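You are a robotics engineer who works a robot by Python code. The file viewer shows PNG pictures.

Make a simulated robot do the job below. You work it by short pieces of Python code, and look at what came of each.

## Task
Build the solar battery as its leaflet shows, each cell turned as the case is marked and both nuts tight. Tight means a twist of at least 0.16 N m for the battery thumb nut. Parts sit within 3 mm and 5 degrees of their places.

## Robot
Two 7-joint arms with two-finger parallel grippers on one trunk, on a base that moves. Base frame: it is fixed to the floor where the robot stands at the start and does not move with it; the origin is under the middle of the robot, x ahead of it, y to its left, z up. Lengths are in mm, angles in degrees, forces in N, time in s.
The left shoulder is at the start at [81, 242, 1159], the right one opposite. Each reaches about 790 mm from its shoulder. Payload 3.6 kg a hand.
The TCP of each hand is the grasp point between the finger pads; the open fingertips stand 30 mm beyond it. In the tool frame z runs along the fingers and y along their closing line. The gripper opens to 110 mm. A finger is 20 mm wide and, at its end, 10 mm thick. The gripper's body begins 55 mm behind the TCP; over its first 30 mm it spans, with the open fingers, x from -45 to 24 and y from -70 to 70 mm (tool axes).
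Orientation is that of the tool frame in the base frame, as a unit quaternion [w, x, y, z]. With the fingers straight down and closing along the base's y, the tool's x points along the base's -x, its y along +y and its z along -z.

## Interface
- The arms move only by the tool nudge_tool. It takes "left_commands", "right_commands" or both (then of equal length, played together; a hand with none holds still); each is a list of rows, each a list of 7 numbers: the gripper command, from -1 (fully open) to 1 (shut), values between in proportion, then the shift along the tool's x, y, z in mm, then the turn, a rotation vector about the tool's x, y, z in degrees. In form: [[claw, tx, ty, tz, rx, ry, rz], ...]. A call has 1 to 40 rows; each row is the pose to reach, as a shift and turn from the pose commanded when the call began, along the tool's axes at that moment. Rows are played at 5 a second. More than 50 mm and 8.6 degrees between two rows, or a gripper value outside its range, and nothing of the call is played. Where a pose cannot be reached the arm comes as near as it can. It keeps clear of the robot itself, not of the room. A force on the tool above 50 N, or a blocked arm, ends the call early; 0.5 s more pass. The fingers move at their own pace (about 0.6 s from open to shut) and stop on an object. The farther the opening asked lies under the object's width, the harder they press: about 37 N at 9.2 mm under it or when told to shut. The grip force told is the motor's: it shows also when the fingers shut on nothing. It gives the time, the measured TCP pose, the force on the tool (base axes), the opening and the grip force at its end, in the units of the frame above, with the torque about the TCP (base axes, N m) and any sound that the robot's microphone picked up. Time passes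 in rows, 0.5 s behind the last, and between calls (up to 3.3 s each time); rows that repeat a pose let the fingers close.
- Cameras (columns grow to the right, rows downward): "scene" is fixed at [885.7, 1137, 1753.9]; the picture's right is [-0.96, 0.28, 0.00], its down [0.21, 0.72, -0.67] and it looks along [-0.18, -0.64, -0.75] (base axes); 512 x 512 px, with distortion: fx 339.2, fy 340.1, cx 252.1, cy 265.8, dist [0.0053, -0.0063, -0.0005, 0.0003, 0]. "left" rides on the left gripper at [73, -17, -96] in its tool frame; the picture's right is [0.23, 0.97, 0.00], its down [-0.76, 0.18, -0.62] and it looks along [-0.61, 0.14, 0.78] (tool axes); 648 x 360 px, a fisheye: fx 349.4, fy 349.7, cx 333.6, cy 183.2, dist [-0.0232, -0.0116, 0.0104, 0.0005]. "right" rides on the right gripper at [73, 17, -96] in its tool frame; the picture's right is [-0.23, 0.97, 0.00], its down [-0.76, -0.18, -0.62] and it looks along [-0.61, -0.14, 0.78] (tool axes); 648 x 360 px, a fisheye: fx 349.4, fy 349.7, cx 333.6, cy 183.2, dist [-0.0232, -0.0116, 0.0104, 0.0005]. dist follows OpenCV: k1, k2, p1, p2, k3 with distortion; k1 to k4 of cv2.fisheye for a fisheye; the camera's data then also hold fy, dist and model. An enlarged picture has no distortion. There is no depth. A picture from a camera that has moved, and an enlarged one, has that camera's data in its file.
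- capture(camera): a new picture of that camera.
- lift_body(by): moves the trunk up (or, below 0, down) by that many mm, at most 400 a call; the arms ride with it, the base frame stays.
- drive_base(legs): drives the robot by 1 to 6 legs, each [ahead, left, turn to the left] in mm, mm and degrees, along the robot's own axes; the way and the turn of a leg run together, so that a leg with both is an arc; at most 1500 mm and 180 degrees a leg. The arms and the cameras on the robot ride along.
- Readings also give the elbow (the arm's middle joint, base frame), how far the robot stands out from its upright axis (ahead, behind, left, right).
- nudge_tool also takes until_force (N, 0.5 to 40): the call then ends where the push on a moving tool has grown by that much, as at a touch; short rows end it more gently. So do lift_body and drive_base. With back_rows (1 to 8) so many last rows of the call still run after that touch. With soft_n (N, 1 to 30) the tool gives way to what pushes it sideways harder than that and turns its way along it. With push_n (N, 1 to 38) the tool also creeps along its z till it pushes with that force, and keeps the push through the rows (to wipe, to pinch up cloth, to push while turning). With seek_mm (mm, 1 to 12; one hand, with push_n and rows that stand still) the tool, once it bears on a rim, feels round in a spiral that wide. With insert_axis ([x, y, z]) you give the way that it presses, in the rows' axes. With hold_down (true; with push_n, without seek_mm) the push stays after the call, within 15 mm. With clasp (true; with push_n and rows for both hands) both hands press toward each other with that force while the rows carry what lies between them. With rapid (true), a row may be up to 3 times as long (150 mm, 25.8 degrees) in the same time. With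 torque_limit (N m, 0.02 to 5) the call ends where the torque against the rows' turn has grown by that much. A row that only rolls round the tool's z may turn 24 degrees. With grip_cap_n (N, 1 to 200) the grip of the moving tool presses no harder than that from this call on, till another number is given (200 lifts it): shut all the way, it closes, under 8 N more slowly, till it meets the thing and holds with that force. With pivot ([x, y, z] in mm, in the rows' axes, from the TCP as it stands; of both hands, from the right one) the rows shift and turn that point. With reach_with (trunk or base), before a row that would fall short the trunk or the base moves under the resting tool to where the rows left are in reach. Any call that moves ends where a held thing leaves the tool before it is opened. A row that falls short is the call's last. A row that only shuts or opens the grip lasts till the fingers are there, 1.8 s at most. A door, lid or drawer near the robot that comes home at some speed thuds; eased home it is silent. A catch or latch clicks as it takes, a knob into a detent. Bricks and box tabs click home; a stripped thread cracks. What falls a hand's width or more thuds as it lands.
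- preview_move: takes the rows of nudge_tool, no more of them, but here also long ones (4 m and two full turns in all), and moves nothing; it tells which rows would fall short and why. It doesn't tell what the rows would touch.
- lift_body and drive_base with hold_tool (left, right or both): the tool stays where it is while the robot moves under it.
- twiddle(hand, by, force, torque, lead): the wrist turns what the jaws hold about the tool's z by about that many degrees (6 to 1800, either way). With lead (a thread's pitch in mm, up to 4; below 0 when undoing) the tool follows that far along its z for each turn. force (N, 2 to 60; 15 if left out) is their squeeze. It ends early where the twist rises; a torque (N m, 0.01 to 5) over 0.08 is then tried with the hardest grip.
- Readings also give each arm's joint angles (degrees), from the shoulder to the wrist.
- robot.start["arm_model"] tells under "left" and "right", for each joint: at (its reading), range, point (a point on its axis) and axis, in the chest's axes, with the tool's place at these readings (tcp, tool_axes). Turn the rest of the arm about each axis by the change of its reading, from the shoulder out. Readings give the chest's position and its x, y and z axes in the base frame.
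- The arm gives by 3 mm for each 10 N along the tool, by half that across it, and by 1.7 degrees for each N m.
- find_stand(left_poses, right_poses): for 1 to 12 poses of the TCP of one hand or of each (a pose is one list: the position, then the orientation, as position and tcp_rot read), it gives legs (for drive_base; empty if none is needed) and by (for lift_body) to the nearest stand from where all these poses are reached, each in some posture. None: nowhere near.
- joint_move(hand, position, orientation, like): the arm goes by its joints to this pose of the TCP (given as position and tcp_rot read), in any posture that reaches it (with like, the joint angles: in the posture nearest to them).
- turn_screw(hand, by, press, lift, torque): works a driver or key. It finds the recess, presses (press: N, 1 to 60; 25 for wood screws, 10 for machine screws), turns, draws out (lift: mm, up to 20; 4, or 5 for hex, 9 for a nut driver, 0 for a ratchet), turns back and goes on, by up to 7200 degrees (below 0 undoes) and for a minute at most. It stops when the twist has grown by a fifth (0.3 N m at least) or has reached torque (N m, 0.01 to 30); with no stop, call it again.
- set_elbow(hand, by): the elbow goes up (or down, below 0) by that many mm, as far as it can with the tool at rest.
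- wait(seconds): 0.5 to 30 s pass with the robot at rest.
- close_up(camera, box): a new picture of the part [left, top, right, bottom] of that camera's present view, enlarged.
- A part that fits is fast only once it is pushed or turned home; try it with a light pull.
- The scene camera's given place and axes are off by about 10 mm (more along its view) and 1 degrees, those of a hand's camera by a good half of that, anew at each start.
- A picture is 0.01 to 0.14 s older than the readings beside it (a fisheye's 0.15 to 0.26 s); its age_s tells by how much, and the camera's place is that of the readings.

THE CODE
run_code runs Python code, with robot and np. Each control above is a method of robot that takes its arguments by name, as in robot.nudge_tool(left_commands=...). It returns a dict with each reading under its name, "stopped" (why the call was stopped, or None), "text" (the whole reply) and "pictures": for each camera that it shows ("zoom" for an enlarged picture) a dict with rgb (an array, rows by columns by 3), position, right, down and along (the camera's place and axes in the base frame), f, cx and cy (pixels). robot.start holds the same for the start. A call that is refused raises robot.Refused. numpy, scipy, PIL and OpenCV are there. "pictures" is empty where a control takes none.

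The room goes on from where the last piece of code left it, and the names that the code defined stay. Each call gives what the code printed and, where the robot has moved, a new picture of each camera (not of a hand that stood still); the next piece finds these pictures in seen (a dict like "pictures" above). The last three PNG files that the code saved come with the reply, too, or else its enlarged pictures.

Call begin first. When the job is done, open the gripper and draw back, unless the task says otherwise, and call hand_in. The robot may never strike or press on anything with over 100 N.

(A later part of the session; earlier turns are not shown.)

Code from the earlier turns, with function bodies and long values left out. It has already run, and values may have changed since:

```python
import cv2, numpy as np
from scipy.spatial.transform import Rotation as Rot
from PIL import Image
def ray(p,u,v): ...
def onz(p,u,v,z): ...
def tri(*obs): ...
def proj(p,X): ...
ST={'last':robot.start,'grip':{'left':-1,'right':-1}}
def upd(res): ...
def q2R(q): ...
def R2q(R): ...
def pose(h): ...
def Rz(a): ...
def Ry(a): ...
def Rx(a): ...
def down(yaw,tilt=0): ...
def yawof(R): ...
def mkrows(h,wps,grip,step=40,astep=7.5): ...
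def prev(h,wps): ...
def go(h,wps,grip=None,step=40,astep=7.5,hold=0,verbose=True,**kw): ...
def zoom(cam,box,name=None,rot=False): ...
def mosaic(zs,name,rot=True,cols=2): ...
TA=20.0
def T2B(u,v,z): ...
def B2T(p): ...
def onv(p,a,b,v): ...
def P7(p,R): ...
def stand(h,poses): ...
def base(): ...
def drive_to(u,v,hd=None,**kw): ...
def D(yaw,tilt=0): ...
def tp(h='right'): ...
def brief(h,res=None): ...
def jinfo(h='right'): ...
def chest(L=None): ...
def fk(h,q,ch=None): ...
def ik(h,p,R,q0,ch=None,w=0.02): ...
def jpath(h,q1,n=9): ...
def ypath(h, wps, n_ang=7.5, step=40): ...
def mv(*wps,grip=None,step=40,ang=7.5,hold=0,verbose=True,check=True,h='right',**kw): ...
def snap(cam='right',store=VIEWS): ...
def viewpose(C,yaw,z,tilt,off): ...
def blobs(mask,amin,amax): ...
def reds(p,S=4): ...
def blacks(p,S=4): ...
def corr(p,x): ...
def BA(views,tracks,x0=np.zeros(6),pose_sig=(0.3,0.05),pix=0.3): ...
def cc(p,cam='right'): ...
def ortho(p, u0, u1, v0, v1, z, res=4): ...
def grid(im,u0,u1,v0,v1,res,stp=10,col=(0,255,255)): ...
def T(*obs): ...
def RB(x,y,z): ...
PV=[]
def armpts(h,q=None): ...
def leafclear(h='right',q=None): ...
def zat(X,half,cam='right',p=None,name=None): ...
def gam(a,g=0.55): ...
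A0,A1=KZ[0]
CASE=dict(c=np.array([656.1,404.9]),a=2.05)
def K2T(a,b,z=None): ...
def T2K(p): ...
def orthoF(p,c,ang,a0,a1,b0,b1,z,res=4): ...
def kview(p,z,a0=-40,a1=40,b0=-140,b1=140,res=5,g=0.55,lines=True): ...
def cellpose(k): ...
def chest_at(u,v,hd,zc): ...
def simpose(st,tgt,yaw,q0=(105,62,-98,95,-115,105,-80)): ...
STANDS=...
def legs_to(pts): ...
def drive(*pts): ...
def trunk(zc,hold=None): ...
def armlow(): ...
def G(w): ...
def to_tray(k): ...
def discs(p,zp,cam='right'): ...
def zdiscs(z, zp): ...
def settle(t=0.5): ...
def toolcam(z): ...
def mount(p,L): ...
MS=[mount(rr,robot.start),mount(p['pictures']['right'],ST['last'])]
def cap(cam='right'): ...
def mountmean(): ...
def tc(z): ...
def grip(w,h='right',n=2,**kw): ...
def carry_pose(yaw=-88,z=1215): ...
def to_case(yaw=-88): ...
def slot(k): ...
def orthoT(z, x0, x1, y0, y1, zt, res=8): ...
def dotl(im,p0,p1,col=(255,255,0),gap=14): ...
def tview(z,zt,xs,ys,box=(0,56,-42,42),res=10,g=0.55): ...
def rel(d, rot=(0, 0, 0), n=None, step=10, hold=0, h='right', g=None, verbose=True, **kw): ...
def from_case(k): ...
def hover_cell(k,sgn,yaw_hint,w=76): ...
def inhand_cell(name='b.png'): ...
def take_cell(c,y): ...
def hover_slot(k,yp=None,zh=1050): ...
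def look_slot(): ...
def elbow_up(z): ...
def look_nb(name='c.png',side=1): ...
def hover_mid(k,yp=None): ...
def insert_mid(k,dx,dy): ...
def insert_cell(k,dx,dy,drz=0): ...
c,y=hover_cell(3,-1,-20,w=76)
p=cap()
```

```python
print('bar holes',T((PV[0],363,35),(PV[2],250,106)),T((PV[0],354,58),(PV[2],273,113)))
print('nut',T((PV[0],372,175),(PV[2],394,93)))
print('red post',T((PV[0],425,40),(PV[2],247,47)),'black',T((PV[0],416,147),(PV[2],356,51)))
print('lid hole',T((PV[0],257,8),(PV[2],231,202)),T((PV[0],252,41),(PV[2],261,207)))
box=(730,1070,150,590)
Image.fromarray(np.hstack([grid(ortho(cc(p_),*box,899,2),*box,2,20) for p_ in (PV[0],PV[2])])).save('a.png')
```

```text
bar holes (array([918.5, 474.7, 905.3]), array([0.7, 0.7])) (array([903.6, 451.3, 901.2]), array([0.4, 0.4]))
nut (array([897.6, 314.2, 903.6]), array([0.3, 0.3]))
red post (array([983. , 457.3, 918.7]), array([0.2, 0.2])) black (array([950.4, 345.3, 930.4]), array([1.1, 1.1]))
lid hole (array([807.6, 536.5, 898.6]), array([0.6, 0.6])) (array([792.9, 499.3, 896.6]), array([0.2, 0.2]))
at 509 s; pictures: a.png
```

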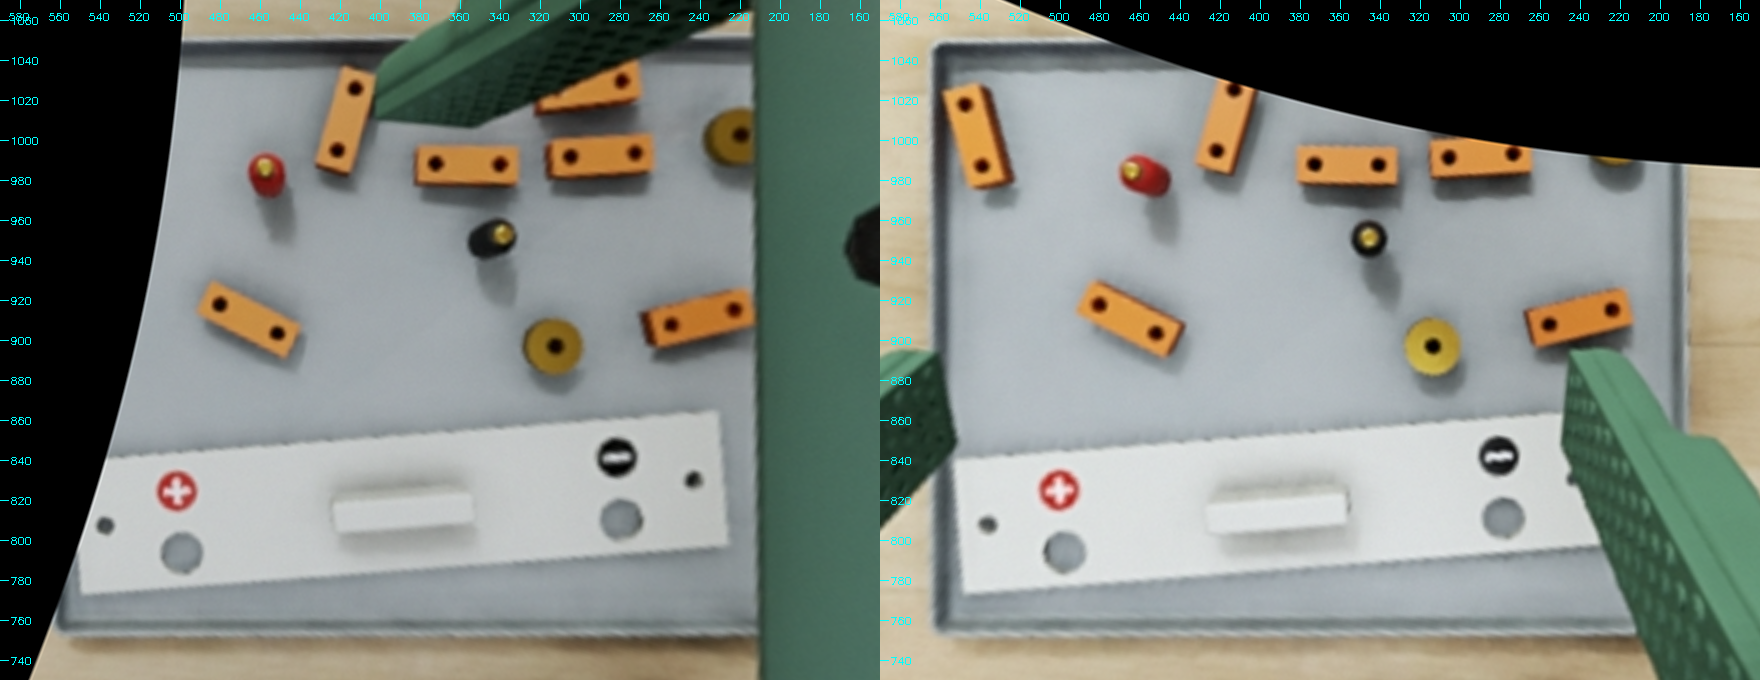

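```python
BARS={1:((918,481),(903.5,452)),2:((908,255),(915.5,224)),3:((988,372),(988,340)),4:((992,305),(994,273)),5:((1024,312),(1030,280)),6:((995,421),(1026,413)),7:((987,539),(1018,547))}
for nm,tg,st in [('b1',(910,466),(185,500,55,1290)),('b2',(911,240),(185,440,55,1290)),('b3',(988,356),(195,420,70,1240)),('b4',(993,289),(195,420,70,1240)),('b5',(1027,296),(205,400,76,1200)),('b6',(1010,417),(200,450,72,1220)),('b7',(1003,543),(200,520,72,1220)),('n2',(1001,222),(200,380,72,1240))]:
    print(nm,simpose(st,(*tg,921),-90,q0=(100,80,-110,55,-100,85,-80)),simpose(st,(*tg,1080),-90,q0=(100,80,-110,55,-100,85,-80))[1:])
```

```text
b1 (array([  84.,   74., -114.,   66.,  -96.,   68.,  -65.]), np.float64(0.0), array([ 710.,  317., 1258.]), 178) (np.float64(0.0), array([ 696.,  272., 1294.]), 171)
b2 (array([  87.,   90., -123.,   63.,  -86.,   64.,  -86.]), np.float64(0.0), array([ 677.,  177., 1270.]), 103) (np.float64(0.0), array([ 644.,  130., 1287.]), 130)
b3 (array([  95.,   96., -121.,   54.,  -92.,   77.,  -88.]), np.float64(0.0), array([ 733.,  277., 1223.]), 135) (np.float64(0.0), array([ 720.,  248., 1251.]), 128)
b4 (array([  99.,  100., -127.,   47.,  -88.,   78., -100.]), np.float64(0.0), array([ 726.,  260., 1219.]), 118) (np.float64(0.0), array([ 709.,  231., 1265.]), 128)
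b5 (array([ 100.,  103., -119.,   37.,  -94.,   88., -109.]), np.float64(0.0), array([ 746.,  291., 1181.]), 136) (np.float64(0.0), array([ 738.,  283., 1252.]), 155)
b6 (array([  96.,   95., -117.,   49.,  -94.,   82.,  -91.]), np.float64(0.0), array([ 747.,  339., 1204.]), 185) (np.float64(0.0), array([ 740.,  319., 1230.]), 175)
b7 (array([  96.,   91., -115.,   53.,  -97.,   82.,  -83.]), np.float64(0.0), array([ 754.,  430., 1205.]), 271) (np.float64(0.0), array([ 749.,  413., 1221.]), 258)
n2 (array([ 107.,  103., -133.,   40.,  -89.,   80., -108.]), np.float64(0.0), array([ 728.,  224., 1209.]), 88) (np.float64(0.0), array([ 713.,  197., 1274.]), 122)
at 509 s; pictures: none, as the robot has not moved
```

```python
WP=(750,490,1140)
def restand(u,v,hd,zc,yaw=None):
    p0=tp()[0]; yaw=ST['yaw'] if yaw is None else yaw
    w=[]
    if p0[2]<1080: w.append((p0[0],p0[1],1100,ST['yaw']))
    mv(*w,(*WP,yaw),verbose=False)
    b=base()
    legs=legs_to([(u,v),(hd,)] if hd<b[2] else [(hd,),(u,v)])
    if zc>ST['last']['chest position'][2]: trunk(zc,'right')
    if legs:
        res=upd(robot.drive_base(legs=legs,hold_tool='right'))
        if res['stopped']: raise RuntimeError(res['text'])
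    trunk(zc,'right'); print('base',np.round(base(),1)); brief('right'); jinfo()
restand(180,520,52,1300,yaw=-90)
def barpose(k):
    a,b=map(np.array,BARS[k]); d=a-b; return (a+b)/2,np.degrees(np.arctan2(d[1],d[0]))
c,ph=barpose(1); print(c,ph)
y=ph-180
mv((*c,1080,y),(*c,990,y),grip=G(50)); jinfo(); p=cap()
z1=zat((*c,901),60,name='a.png',p=p)
```

```text
base [179.  517.9  52.7]
r t 521.3 p [ 749.4  490.  1138.6] yaw -89.8 z [ 0.  0. -1.] F [-0.1 -0.2 -0.2] T [-0.    0.02 -0.04] w 75.9 gf 0.0 stop None
  joints [89.1, 94.7, -79.9, 117.9, -125.9, 116.3, -53.0] elbow [ 649.  219. 1309.] chest [ 197.  537. 1300.] None
[910.75 466.5 ] 63.43494882292201
r t 523.3 p [909.4 465.6 988.3] yaw -116.6 z [-0. -0. -1.] F [ 0.8  0.1 -0.4] T [ 0.01 -0.04  0.  ] w 49.5 gf 0.1 stop None
  joints [69.9, 77.8, -83.3, 69.8, -114.2, 86.5, -44.3] elbow [ 690.  292. 1265.] chest [ 197.  537. 1300.] [210.0, -130.0]
at 524 s; pictures: scene, right, left, a.png
```

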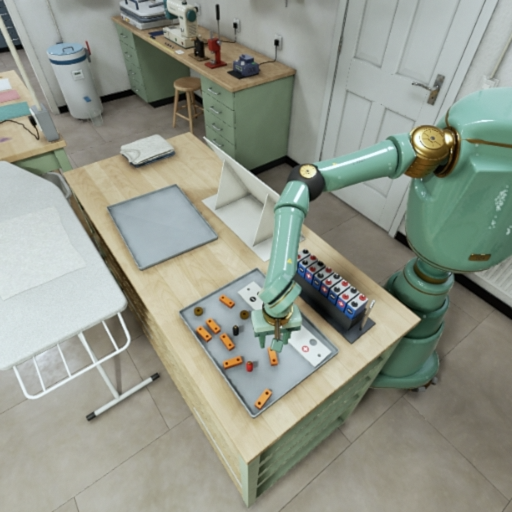

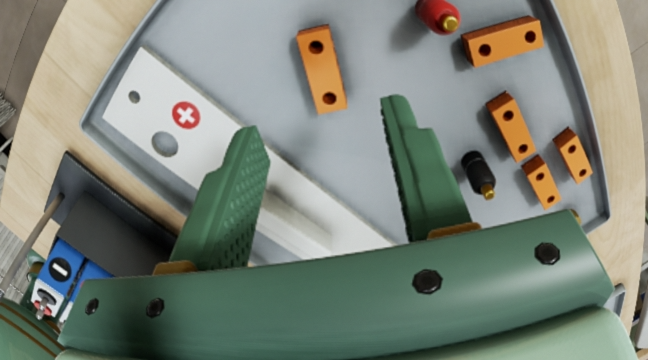

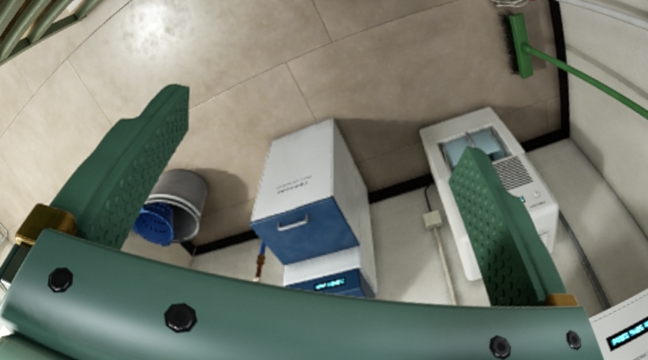

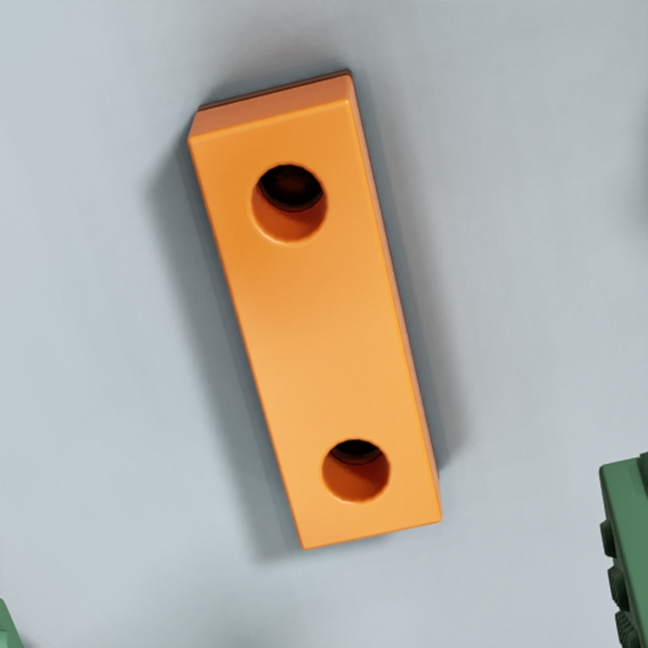

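```python
mv((*c,985,y+80)); p=cap()
z2=zat((*c,901),60,name='a.png',p=p)
for X in [(1003,543,901),(1010,417,901)]: print(proj(cc(p),T2B(*X)))
```

```text
r t 526.4 p [912.1 466.4 987.1] yaw -36.3 z [ 0. -0. -1.] F [-0.   0.5  0.7] T [-0.01  0.    0.04] w 49.5 gf 0.0 stop None
[[519.2   93.03]]
[[387.21 213.53]]
at 527 s; pictures: scene, right, a.png
```

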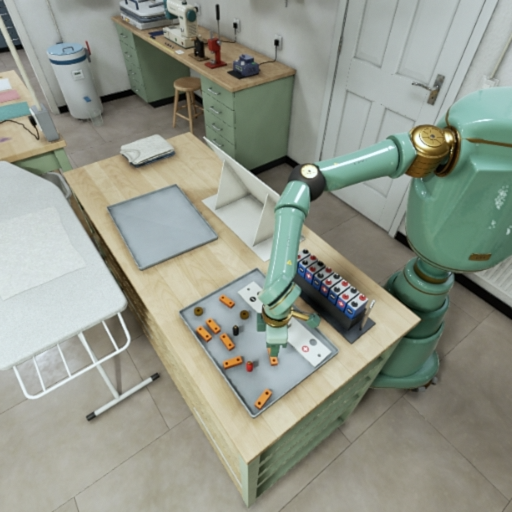

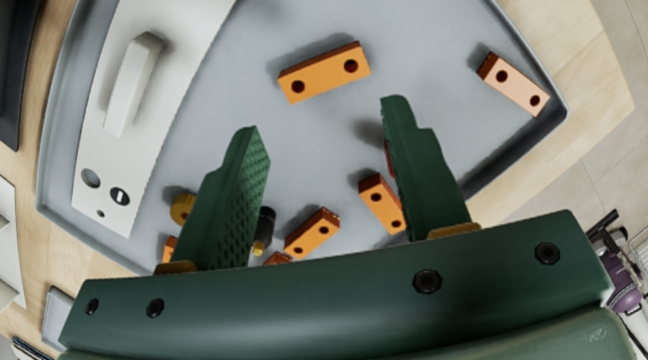

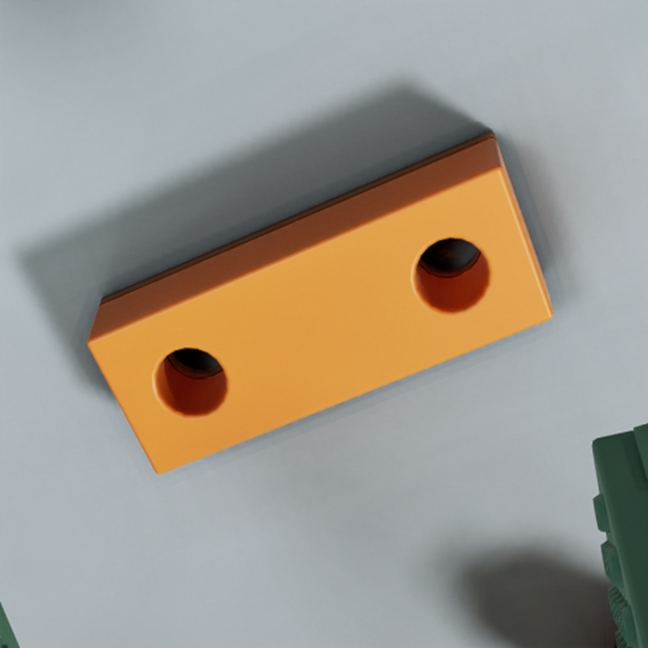

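```python
pairs=dict(h1=((289,204),(451,275)),h2=((356,471),(190,382)),c1=((189,139),(501,167)),c2=((348,100),(552,316)),c3=((441,520),(160,473)),c4=((302,547),(89,343)),b1=((199,106),(493,131)))
PP={k:T((z1,*a),(z2,*b)) for k,(a,b) in pairs.items()}
for k,v in PP.items(): print(k,v)
f=lambda a,b: np.linalg.norm(PP[a][0]-PP[b][0])
print(f('h1','h2'),f('c1','c2'),f('c2','c3'),f('c3','c4'),f('c4','c1'))
print(np.linalg.norm(onz(cc(z1),251,206,901)-onz(cc(z1),328,202,901)))
```

```text
h1 (array([917. , 480.9, 896.2]), array([0.2, 0.2]))
h2 (array([902.2, 451.5, 895.9]), array([0.2, 0.2]))
c1 (array([913.2, 493.1, 896.4]), array([0.2, 0.2]))
c2 (array([929.1, 484.9, 896.2]), array([0.2, 0.2]))
c3 (array([906.3, 439.7, 896.1]), array([0.1, 0.1]))
c4 (array([890.4, 448. , 896.5]), array([0.3, 0.3]))
b1 (array([913.2, 493.1, 882.8]), array([0.2, 0.2]))
32.9164092816941 17.8910592196214 50.62499382716014 17.940457073330084 50.53572993437421
8.410104943845415
at 527 s; pictures: none, as the robot has not moved
```

```python
from scipy.ndimage import map_coordinates, gaussian_filter
def fitcirc(q,z,frame,c0,zp,r,srch=3.0,arc=(0,360),pol=None,dr=0.35):
    # q: camera in the frame's coordinates ('T': base cam, table coords; 't': tool coords)
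    img=gaussian_filter(z['rgb'].astype(float),(0.8,0.8,0))
    th=np.radians(np.linspace(arc[0],arc[1],48,endpoint=False)); U=np.c_[np.cos(th),np.sin(th)]
    def samp(C,rad):
        P=(C[:,None,:]+rad*U[None]).reshape(-1,2); P=np.c_[P,np.full(len(P),zp)]
        if frame=='T': P=P@Rz(TA).T
        uv=proj(q,P)
        return np.stack([map_coordinates(img[...,k],[uv[:,1],uv[:,0]],order=1,mode='nearest') for k in range(3)],1).reshape(len(C),len(U),3)
    c=np.array(c0[:2],float); rb=r
    for half,stp,rs in ((srch,0.3,(r,)),(0.4,0.08,r*np.array([.94,.97,1,1.03,1.06]))):
        g=np.arange(-half,half+1e-6,stp); C=c+np.stack(np.meshgrid(g,g),-1).reshape(-1,2); best=-1e9
        for r_ in rs:
            d=samp(C,r_+dr)-samp(C,r_-dr)
            e=np.linalg.norm(d,axis=2) if pol is None else np.clip(pol*d.sum(2)/1.7,0,None)
            sc=np.sqrt(e).mean(1)
            if sc.max()>best: best=sc.max(); cb=C[sc.argmax()]; rb=r_
        c=cb
    return c,rb,best
def drawc(im,q,frame,c,zp,r,col=(0,255,0)):
    th=np.linspace(0,2*np.pi,24,endpoint=False); P=np.c_[c[0]+r*np.cos(th),c[1]+r*np.sin(th),np.full(24,zp)]
    if frame=='T': P=P@Rz(TA).T
    for uv in proj(q,P): cv2.circle(im,(int(round(uv[0])),int(round(uv[1]))),1,col,-1)
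def w2t(X):  # table point -> tool frame
    p,R=tp(); return R.T@(np.array(X,float)-p)
def t2w(x):
    p,R=tp(); return p+R@np.array(x,float)
def find_bar(k,ztop=901,srch=4.5,name='a.png'):
    p=cap(); c,ph=barpose(k); z=zat((*c,ztop),60,p=p); q=tc(z); im=z['rgb'].copy(); H=[]
    for h_ in BARS[k]:
        x=w2t((*h_,ztop)); cc_,r_,sc=fitcirc(q,z,'t',x,x[2],4.15,srch,pol=1); drawc(im,q,'t',cc_,x[2],r_); H.append(np.r_[cc_,x[2]]); print('hole',H[-1],round(r_,2),round(sc,1))
    Image.fromarray(im).save(name); print('spacing',np.linalg.norm(H[0]-H[1]))
    assert abs(np.linalg.norm(H[0]-H[1])-32)<1.5
    BARS[k]=tuple(t2w(h_)[:2] for h_ in H); return H
BARS[1]=((917,481),(902.3,452))
c,ph=barpose(1); y=ph-180
mv((*c,965,y),grip=G(36)); H=find_bar(1); print(BARS[1])
```

```text
r t 529.4 p [909.5 468.2 966.1] yaw -117.1 z [-0.  0. -1.] F [0.4 0.5 0.2] T [ 0.04 -0.01 -0.02] w 36.1 gf 0.0 stop None
hole [17.49  1.24 64.99] 4.15 11.9
hole [-14.64   1.2   65.  ] 4.15 12.0
spacing 32.13292081150322
(array([918.11, 483.37]), array([903.58, 454.71]))
at 530 s; pictures: scene, right, a.png
```

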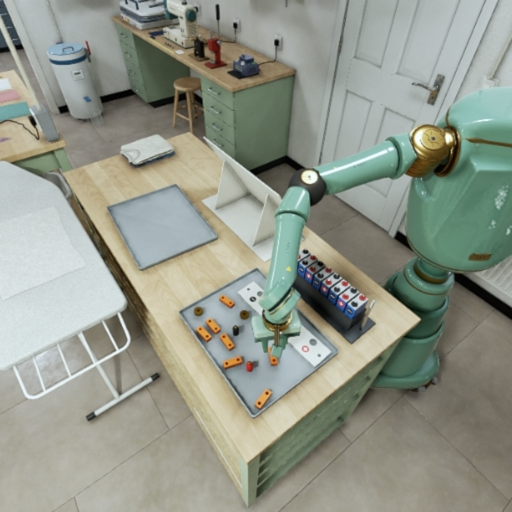

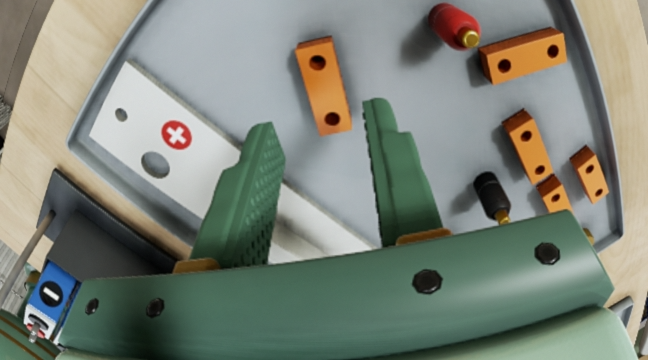

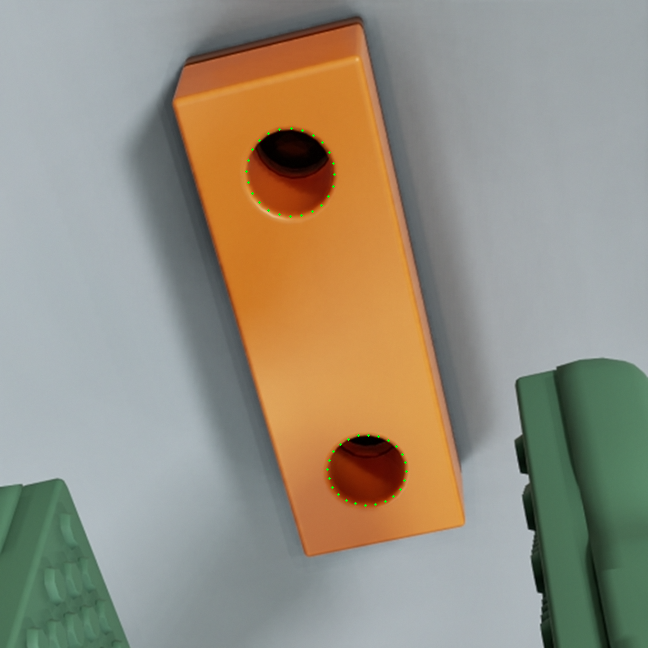

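```python
m=(H[0]+H[1])/2
rel((m[0],m[1],35),step=15)
res=rel((0,0,18),step=1.5,until_force=4); settle(); brief('right'); ZF=tp()[0][2]
rel((0,0,-1.5))
r_=grip(5,n=3)
rel((0,0,-30),step=12)
def inhand_bar(zt=18.5,along='x',name='b.png',srch=3):
    p=cap(); brief('right'); z=zoom('right',[245,70,405,230]); q=tc(z); im=z['rgb'].copy(); H=[]
    for s_ in (16,-16):
        x=(s_,0) if along=='x' else (0,s_)
        cc_,r_,sc=fitcirc(q,z,'t',x,zt,4.15,srch,pol=1); drawc(im,q,'t',cc_,zt,r_); H.append(np.r_[cc_,zt]); print('held hole',H[-1],round(r_,2),round(sc,1))
    print('spacing',np.linalg.norm(H[0]-H[1])); Image.fromarray(im).save(name); return H
HB=inhand_bar()
```

```text
r t 530.9 p [910.9 466.5 929.5] yaw -116.8 z [-0.  0. -1.] F [-0.2  0.2  0.3] T [0.   0.   0.02] w 36.1 gf 0.1 stop None
r t 534.2 p [911.6 466.9 914.2] yaw -116.9 z [-0. -0. -1.] F [-0.8 -0.2  2.2] T [-0.04  0.03 -0.06] w 36.0 gf 0.0 stop stopped in row 12 (right hand): the force on the tool changed by as much as was asked; the commanded pose now lies on the row's line, as far along as the tool got
r t 534.7 p [911.6 466.9 914.2] yaw -116.9 z [-0. -0. -1.] F [-0.2 -1.   2.2] T [-0.07 -0.01 -0.05] w 36.0 gf 0.1 stop None
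r t 535.0 p [910.  469.  913.8] yaw -116.7 z [-0.  0. -1.] F [-0.2 -0.2  0.2] T [-0.02  0.01 -0.03] w 36.1 gf 0.0 stop None
r t 536.0 p [911.  468.5 914.6] yaw -116.7 z [-0.  0. -1.] F [-0.2 -0.7  0.2] T [ 0.06  0.01 -0.01] w 16.7 gf 37.0 stop None
r t 537.1 p [909.9 468.2 945.9] yaw -116.7 z [-0.  0. -1.] F [ 0.8  0.  -0.2] T [ 0.03 -0.    0.01] w 16.7 gf 37.3 stop None
r t 537.6 p [910.  468.2 945.8] yaw -116.7 z [-0.  0. -1.] F [ 0.2 -0.2  0.2] T [0.   0.   0.04] w 16.7 gf 37.0 stop None
held hole [15.72 -0.36 18.5 ] 4.4 9.5
held hole [-17.88  -0.3   18.5 ] 4.4 10.8
spacing 33.60005357138586
at 538 s; pictures: scene, right, b.png
```

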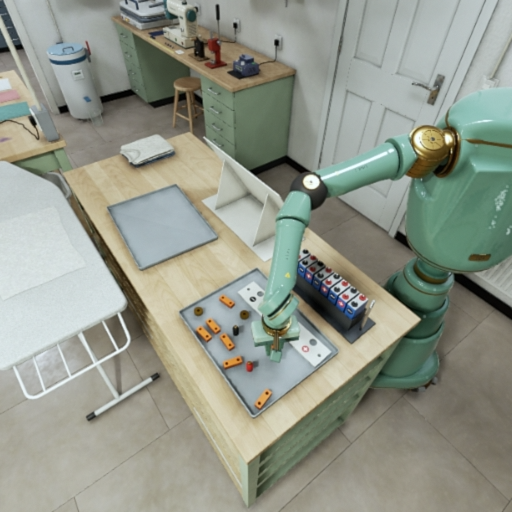

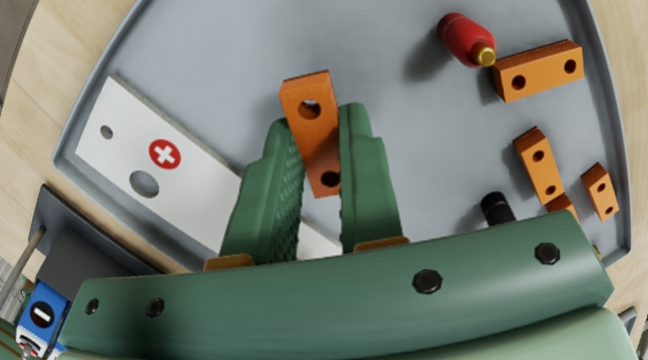

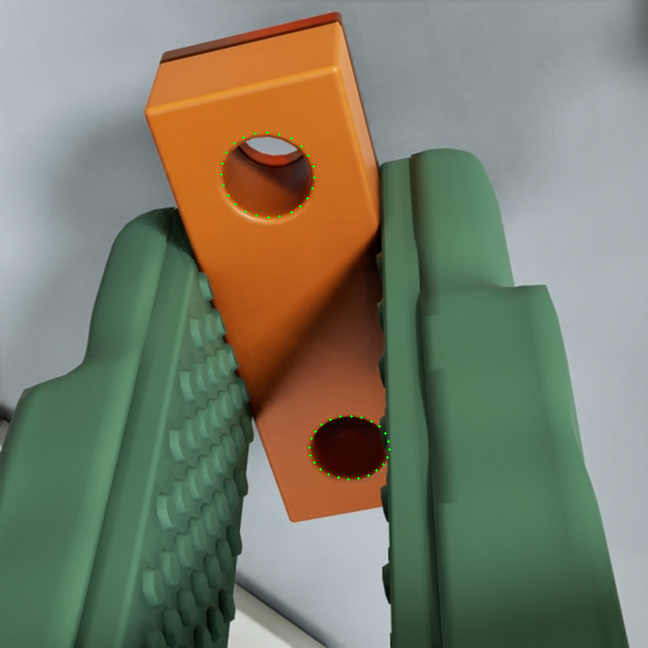

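```python
def inhand_bar(zt=13.5,along='x',name='b.png',srch=3):
    p=cap(); brief('right'); z=zoom('right',[245,70,405,230]); q=tc(z); im=z['rgb'].copy(); H=[]
    for s_ in (16,-16):
        x=(s_,0) if along=='x' else (0,s_)
        cc_,r_,sc=fitcirc(q,z,'t',x,zt,4.15,srch,pol=1); drawc(im,q,'t',cc_,zt,r_); H.append(np.r_[cc_,zt])
    sp=np.linalg.norm(H[0]-H[1]); o=q['position']; H=[o+(h_-o)*32/sp for h_ in H]
    print('held',H,'spacing seen %.2f'%sp); Image.fromarray(im).save(name); return H
HB=inhand_bar()
ZTIP=1002.3; RA=17.2
def stud(k,row): return K2T(RA*row,(4.5-k)*32)
def see_studs(lst,name='a.png',box=(235,0,415,180),srch=3):
    p=cap(); brief('right'); z=zoom('right',box); q=tc(z); im=z['rgb'].copy(); out=[]
    for k,row in lst:
        x=w2t((*stud(k,row),ZTIP)); uv=proj(q,x)[0]
        if not(15<uv[0]<633 and 15<uv[1]<633): out.append(None); continue
        c_,r_,sc=fitcirc(q,z,'t',x,x[2]+1.8,3.0,srch,pol=-1)
        drawc(im,q,'t',c_,x[2]+1.8,r_); drawc(im,q,'t',c_,x[2],1.4,(0,0,255)); out.append(c_)
        print('stud',k,row,c_,'vs model',c_-x[:2],'r %.2f sc %.1f zt %.1f'%(r_,sc,x[2]))
    Image.fromarray(im).save(name); return out
CS=(125,620,22,1325)
restand(*CS,yaw=-88)
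yp=CASE['a']-90
tg=K2T(RA,-96)
mv((*tg,1120,yp),(*tg,1066,yp)); jinfo()
S_=see_studs([(7,1),(7,-1),(8,-1),(6,-1),(6,1)])
```

```text
r t 538.1 p [910.  468.3 945.7] yaw -116.7 z [-0.  0. -1.] F [ 0.5  0.2 -0.3] T [0.01 0.01 0.01] w 16.7 gf 36.7 stop None
held [array([18.36,  0.7 , 12.95]), array([-13.64,   0.78,  12.95])] spacing seen 32.16
base [128.5 621.5  22.3]
r t 548.8 p [ 752.7  492.9 1139.5] yaw -88.1 z [ 0.  0. -1.] F [0.2 1.1 0.1] T [ 0.01 -0.01  0.  ] w 16.7 gf 36.9 stop None
  joints [88.9, 50.4, -83.3, 78.3, -130.8, 113.8, -79.4] elbow [ 541.  291. 1319.] chest [ 146.  629. 1330.] None
r t 550.6 p [ 675.6  309.1 1066.4] yaw -88.0 z [ 0.  0. -1.] F [ 0.7 -0.7 -0.9] T [-0.02 -0.   -0.01] w 16.7 gf 36.8 stop None
  joints [76.3, 82.1, -84.4, 97.7, -122.5, 95.3, -82.4] elbow [ 437.  157. 1311.] chest [ 145.  628. 1330.] [250.0, -90.0]
r t 551.1 p [ 675.7  309.4 1066.8] yaw -88.0 z [ 0.  0. -1.] F [-1.1 -0.6 -1.3] T [ 0.01 -0.03  0.  ] w 16.7 gf 36.8 stop None
stud 7 1 [17.19  0.16] vs model [ 1.12 -0.9 ] r 3.00 sc 12.6 zt 64.5
stud 7 -1 [ 17.63 -34.38] vs model [ 1.58 -1.04] r 2.82 sc 6.6 zt 64.5
stud 8 -1 [-15.65 -34.46] vs model [ 0.3  -1.14] r 2.82 sc 4.3 zt 64.5
stud 6 1 [50.15  1.04] vs model [ 2.08 -0.  ] r 2.82 sc 5.8 zt 64.5
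at 551 s; pictures: scene, right, left, b.png, a.png
```

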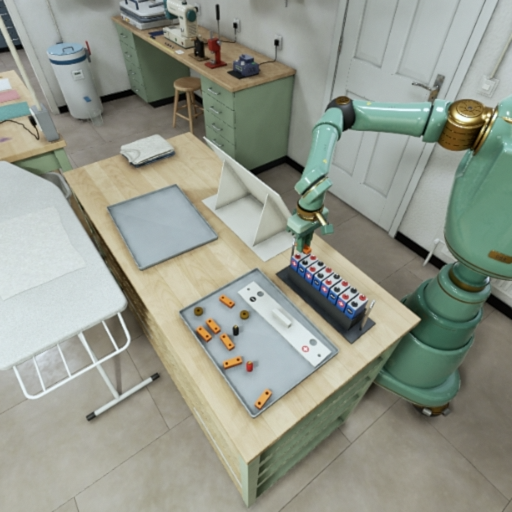

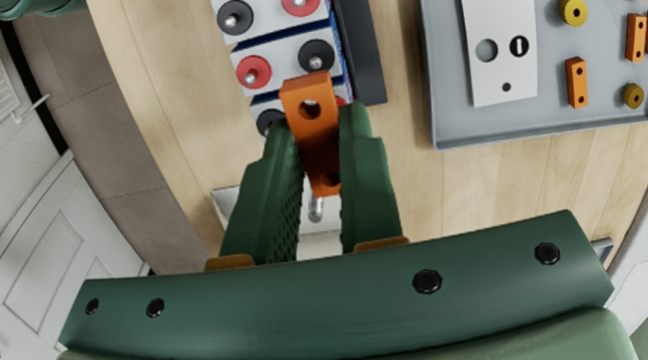

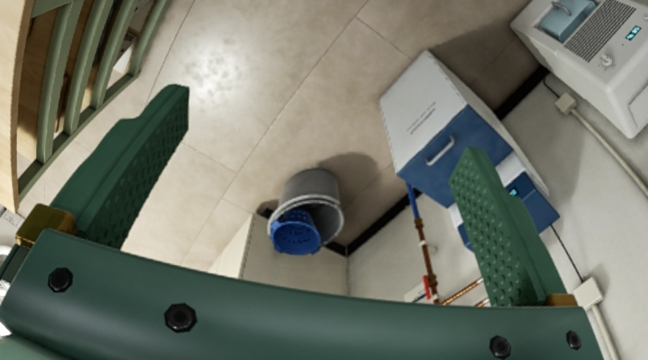

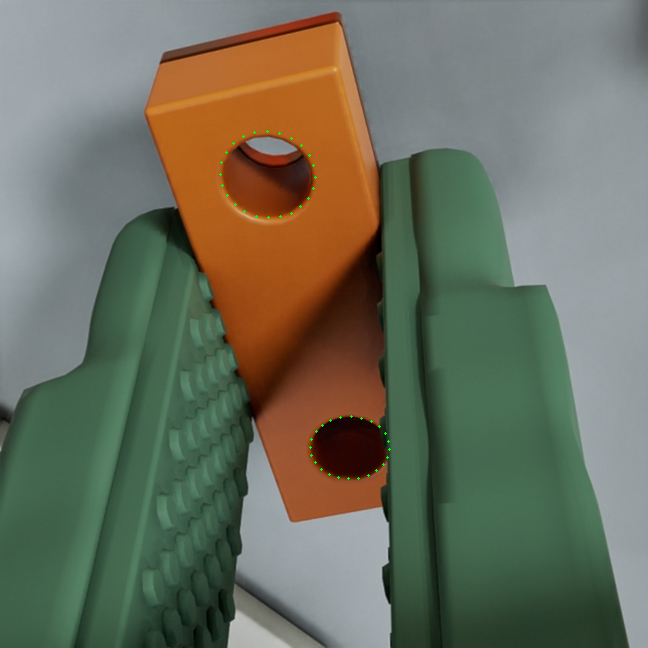

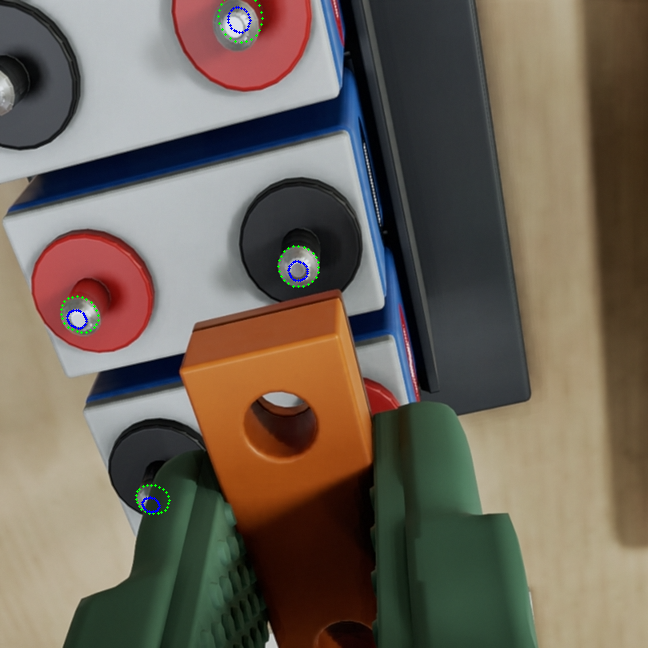

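```python
rel((-1.4,-0.65,33),step=12)
res=rel((0,0,22),step=1.5,until_force=5); settle(); brief('right')
z=zoom('right',[245,50,405,210],'a.png')
```

```text
r t 552.0 p [ 675.6  307.5 1033.3] yaw -88.1 z [ 0.  0. -1.] F [ 0.6 -0.1 -0.8] T [0.02 0.02 0.04] w 16.7 gf 36.9 stop None
r t 553.4 p [ 673.8  307.2 1032.3] yaw -88.1 z [ 0.  0. -1.] F [ 0.3 -0.   0.6] T [ 0.03  0.03 -0.03] w 16.7 gf 37.5 stop stopped in row 4 (right hand): the force on the tool changed by as much as was asked; the commanded pose now lies on the row's line, as far along as the tool got
r t 553.9 p [ 673.9  307.  1032.3] yaw -88.1 z [ 0.  0. -1.] F [-0.5  0.8  0. ] T [ 0.03 -0.04  0.02] w 16.7 gf 37.4 stop None
at 554 s; pictures: scene, right, a.png
```

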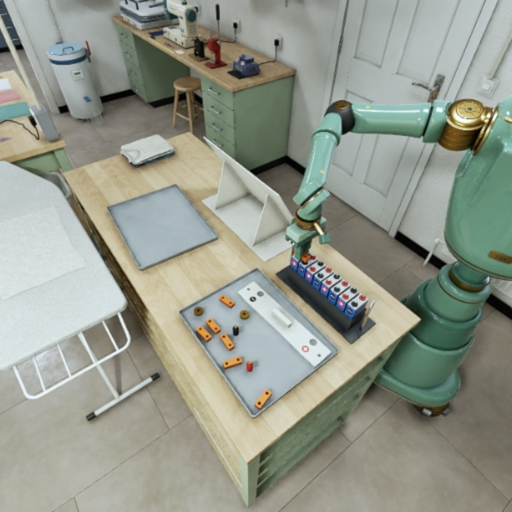

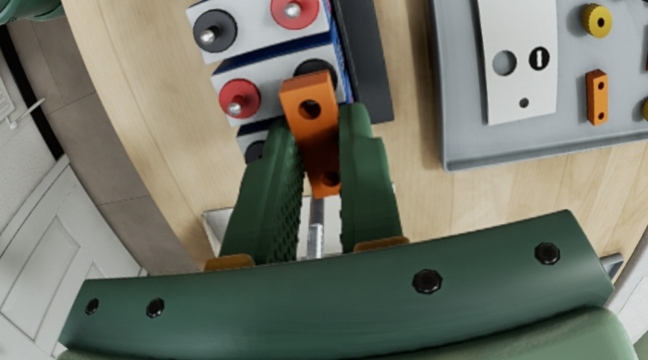

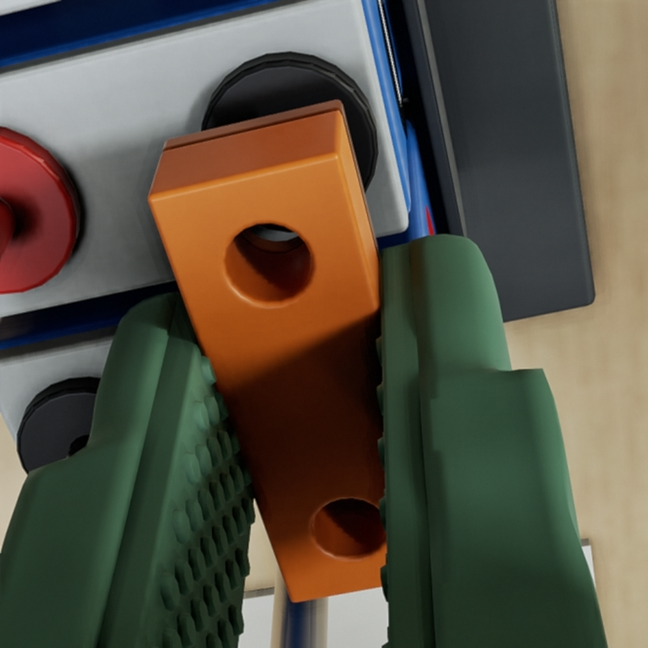

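```python
q=tc(z)
a=onz(q,150,198,13);b=onz(q,337,152,13);print(a,b)
for zt in (24,26,28,30): print(zt,onz(q,164,143,zt),onz(q,341,99,zt))
for zt in (38,42,46):
    c_,r_,sc=fitcirc(q,z,'t',(18,0),zt,9.5,4,arc=(-80,80),pol=1); print(zt,c_,r_,sc)
print(res['text'][-600:])
z=zat(tuple(tp()[0]-[0,0,20]),43,cam='scene',name='b.png')
```

```text
[26.52 -7.94 13.  ] [26.91  9.19 13.  ]
24 [27.12 -7.79 24.  ] [27.46  9.54 24.  ]
26 [26.41 -8.27 26.  ] [26.75  9.35 26.  ]
28 [25.7  -8.75 28.  ] [26.05  9.16 28.  ]
30 [24.99 -9.23 30.  ] [25.34  8.97 30.  ]
38 [19.64  2.  ] 9.215 12.505180502574872
42 [18.12  1.4 ] 9.5 12.455297216625134
46 [16.6  0.8] 9.785 12.394680312647777
er_force: 37.5
right_joint angles: [71.9, 81.0, -85.5, 96.0, -120.8, 87.9, -79.7]
right_elbow: [352.7, 299.2, 1303.2]
right joints allow a turn about the tool's z of: [250.0, -90.0]
trunk travel left (down, up): [-443.0, 320.0]
robot x, y, heading: [-91.8, 628.0, 42.3]
stands out: [452.0, 307.0, 450.0, 605.0]
chest position: [-78.4, 640.7, 1329.9]
chest axes: [[0.7384, 0.6724, -0.0504], [-0.6733, 0.7394, 0.0], [0.0372, 0.034, 0.9987]]
stopped in row 4 (right hand): the force on the tool changed by as much as was asked; the commanded pose now lies on the row's line, as far along as the tool got
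at 554 s; pictures: b.png
```

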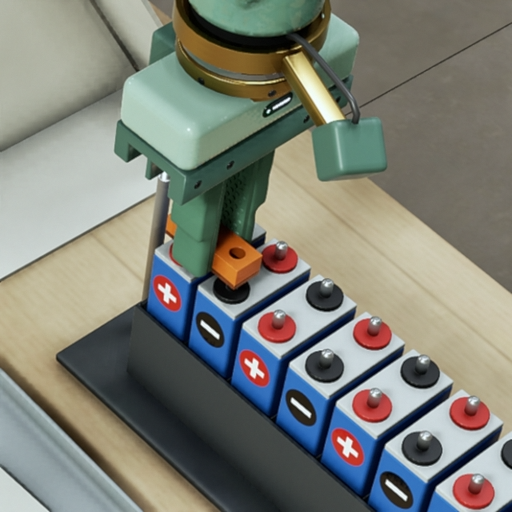

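```python
rel((0,0,-80),step=25)
mv((700,470,1200,-59))
p0,R0_=pose('right')
ax=T2B(np.sin(np.radians(31)),-np.cos(np.radians(31)),0)
Rt=Rot.from_rotvec(ax*np.radians(75)).as_matrix()@R0_
print(B2T(Rt[:,2]))
W=[(T2B(790,520,1260),Rt)]
prev('right',W); go('right',W); settle()
z=zat(tuple(t2w((0,0,20))),43,cam='scene',name='b.png')
```

```text
r t 555.1 p [ 676.1  306.7 1112.9] yaw -88.1 z [ 0.  0. -1.] F [-0.1 -0.3  0.2] T [ 0.02 -0.02  0.  ] w 16.7 gf 37.0 stop None
r t 556.7 p [ 698.4  470.2 1199.1] yaw -58.8 z [-0.  0. -1.] F [-0.8  0.2 -0.6] T [-0.01 -0.03  0.05] w 16.7 gf 36.9 stop None
[ 0.83  0.5  -0.26]
every row is in reach
r t 559.3 p [ 789.5  520.4 1259.1] yaw -58.0 z [ 0.83  0.49 -0.26] F [-0.2  0.1 -0.6] T [ 0.01  0.01 -0.01] w 16.7 gf 36.9 stop None
at 560 s; pictures: scene, right, b.png
```

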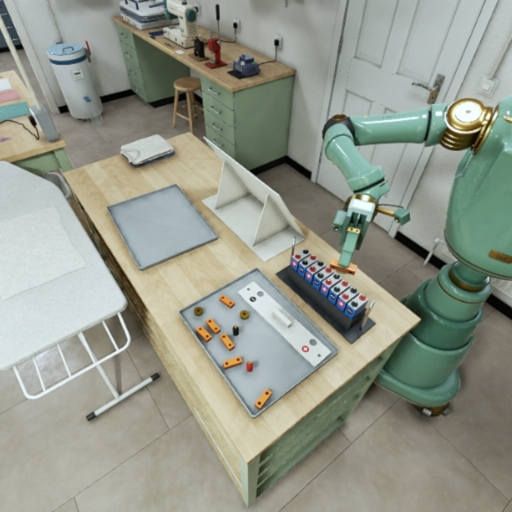

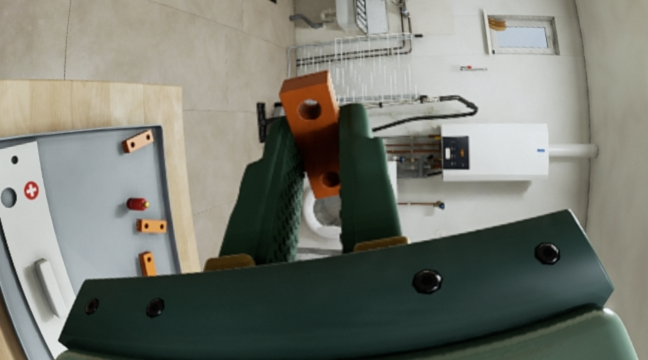

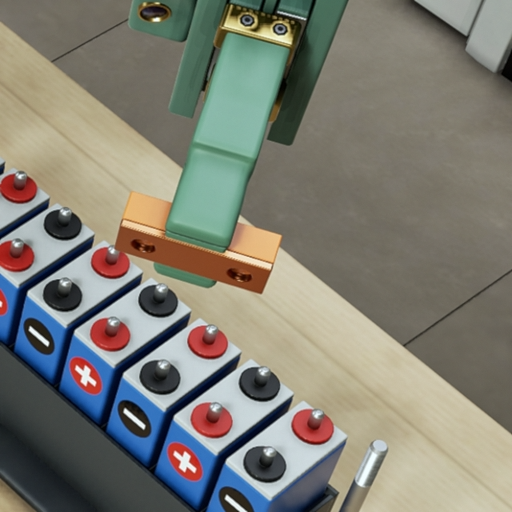

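```python
mv((720,480,1200,-70,0)) if False else None
W=[(T2B(700,470,1200),D(-59))]; go('right',W); ST['yaw']=-59
cap(); zb=zoom('right',[245,70,405,230],'a.png')
def shifted(z,dy):
    q=tc(z); q['position']=q['position']+np.array([0,dy,0]); return q
print('right tip',tri((shifted(A1,-55.05),310,213),(shifted(zb,-8.35),381,163)))
print('left tip',tri((shifted(A0,55.05),209,411),(shifted(zb,8.35),177,208)))
Image.fromarray(np.hstack([A1['rgb'][180:300,280:400],zb['rgb'][120:240,350:470],A0['rgb'][380:500,150:270],zb['rgb'][170:290,110:230]])).resize((1440,360),Image.LANCZOS).save('b.png')
print(tc(zb)['position'],len(MS))
```

```text
r t 562.4 p [ 699.5  469.6 1199. ] yaw -58.7 z [ 0. -0. -1.] F [ 0.3 -1.1 -0.9] T [0.02 0.   0.02] w 16.7 gf 37.4 stop None
right tip (array([10.34,  1.18, 27.46]), array([0.1, 0.1]))
left tip (array([ 5.35, -6.25, 36.51]), array([0.25, 0.25]))
[ 69.99  21.11 -96.66] 43
at 563 s; pictures: scene, right, a.png, b.png
```

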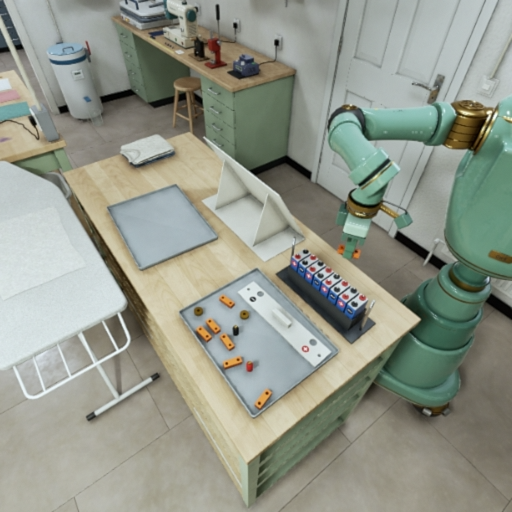

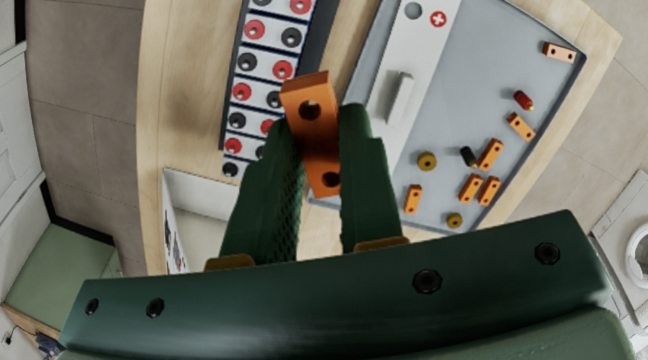

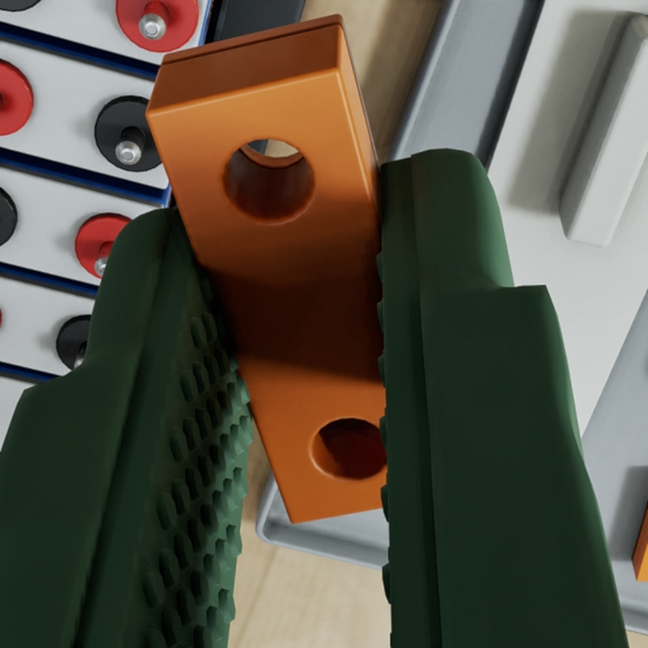

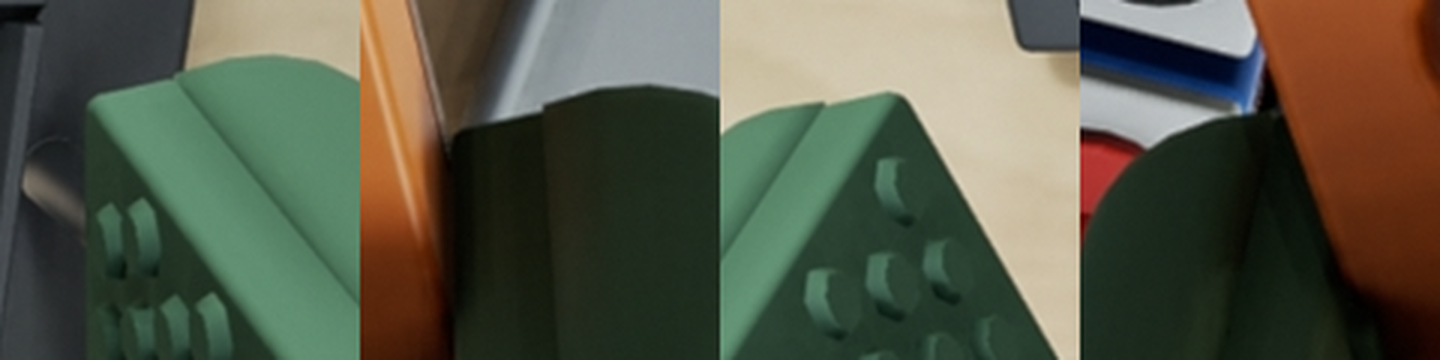

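```python
tg=K2T(RA,-80-2)
mv((*tg,1120,yp),(*tg,1045,yp)); settle()
res=rel((0,0,20),step=1.0,until_force=3); settle(); brief('right')
z=zoom('right',[235,0,415,180],'a.png')
rel((0,0,-25))
```

```text
r t 564.8 p [ 676.3  324.2 1044.5] yaw -88.2 z [-0.01  0.01 -1.  ] F [ 0.4 -1.3 -0.2] T [-0.01 -0.01 -0.01] w 16.7 gf 37.2 stop None
r t 568.6 p [ 675.8  323.3 1032.8] yaw -88.1 z [-0.01  0.   -1.  ] F [-0.3 -0.2 -0.6] T [ 0.02 -0.01 -0.03] w 16.7 gf 37.5 stop stopped in row 14 (right hand): the force on the tool changed by as much as was asked; the commanded pose now lies on the row's line, as far along as the tool got
r t 569.1 p [ 675.8  323.3 1032.8] yaw -88.1 z [-0.01  0.01 -1.  ] F [-0.   0.8  0.5] T [ 0.02 -0.03  0.02] w 16.7 gf 37.2 stop None
r t 570.2 p [ 676.9  324.4 1057. ] yaw -88.1 z [-0.01  0.01 -1.  ] F [-0.4 -0.5 -0.7] T [-0.01 -0.02 -0.02] w 16.7 gf 37.2 stop None
at 570 s; pictures: scene, right, a.png
```

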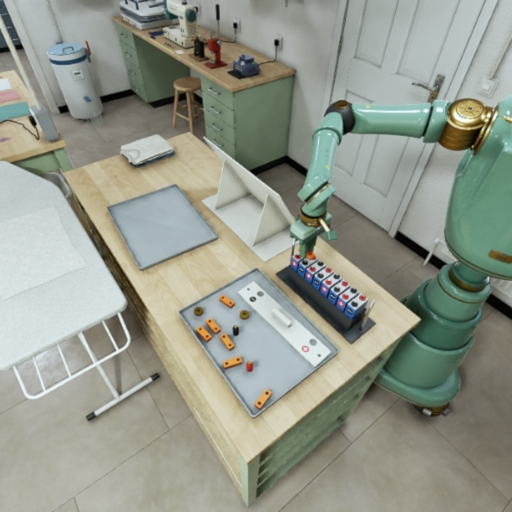

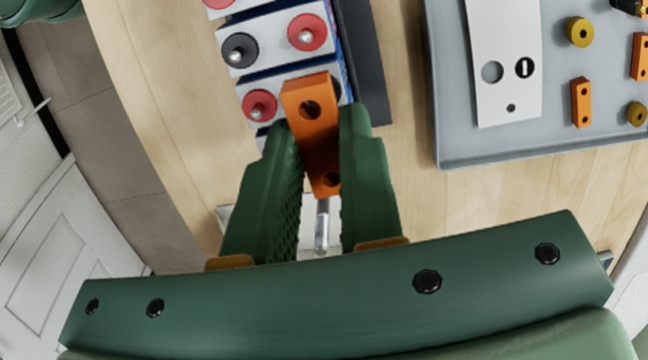

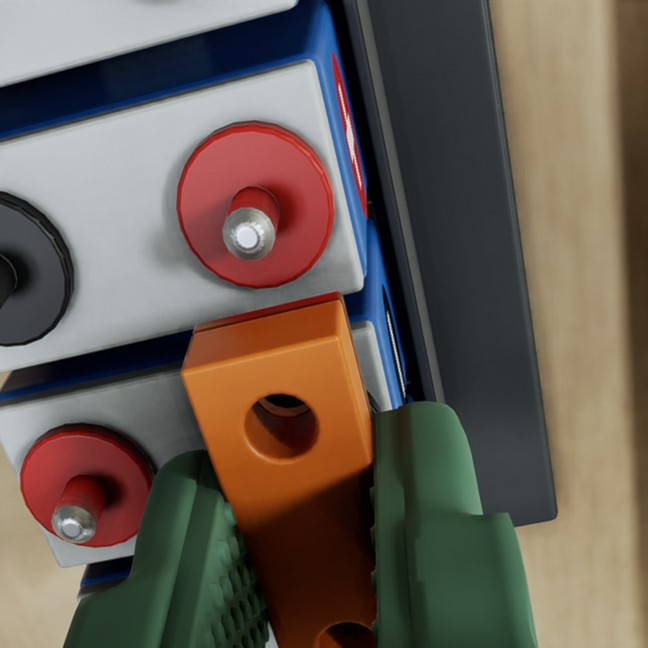

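```python
zc=z; q=tc(zc)
for zt in (26,28,30,32):
    a=onz(q,247,237,zt);b=onz(q,70,527,zt); e1=onz(q,195,327,zt);e2=onz(q,342,292,zt)
    print(zt,a[:2],b[:2],(a-b)[:2],'edge',e1[:2],e2[:2])
# far view for scale
mv((*K2T(0,-10),1150,yp,-25)); p=cap()
zf=zoom('right',[230,10,450,230],'a.png')
```

```text
26 [34.65  0.64] [  3.97 -32.7 ] [30.68 33.34] edge [26.18 -8.15] [26.35  9.42]
28 [34.07  0.3 ] [  2.89 -33.58] [31.18 33.88] edge [25.46 -8.63] [25.64  9.23]
30 [33.49 -0.03] [  1.81 -34.46] [31.68 34.43] edge [24.75 -9.11] [24.93  9.04]
32 [32.92 -0.36] [  0.74 -35.33] [32.18 34.97] edge [24.03 -9.58] [24.22  8.84]
r t 571.5 p [ 655.4  396.3 1151.3] yaw -87.9 z [-0.01  0.42 -0.91] F [ 0.2  0.6 -1. ] T [0.   0.04 0.01] w 16.7 gf 36.8 stop None
at 572 s; pictures: scene, right, a.png
```

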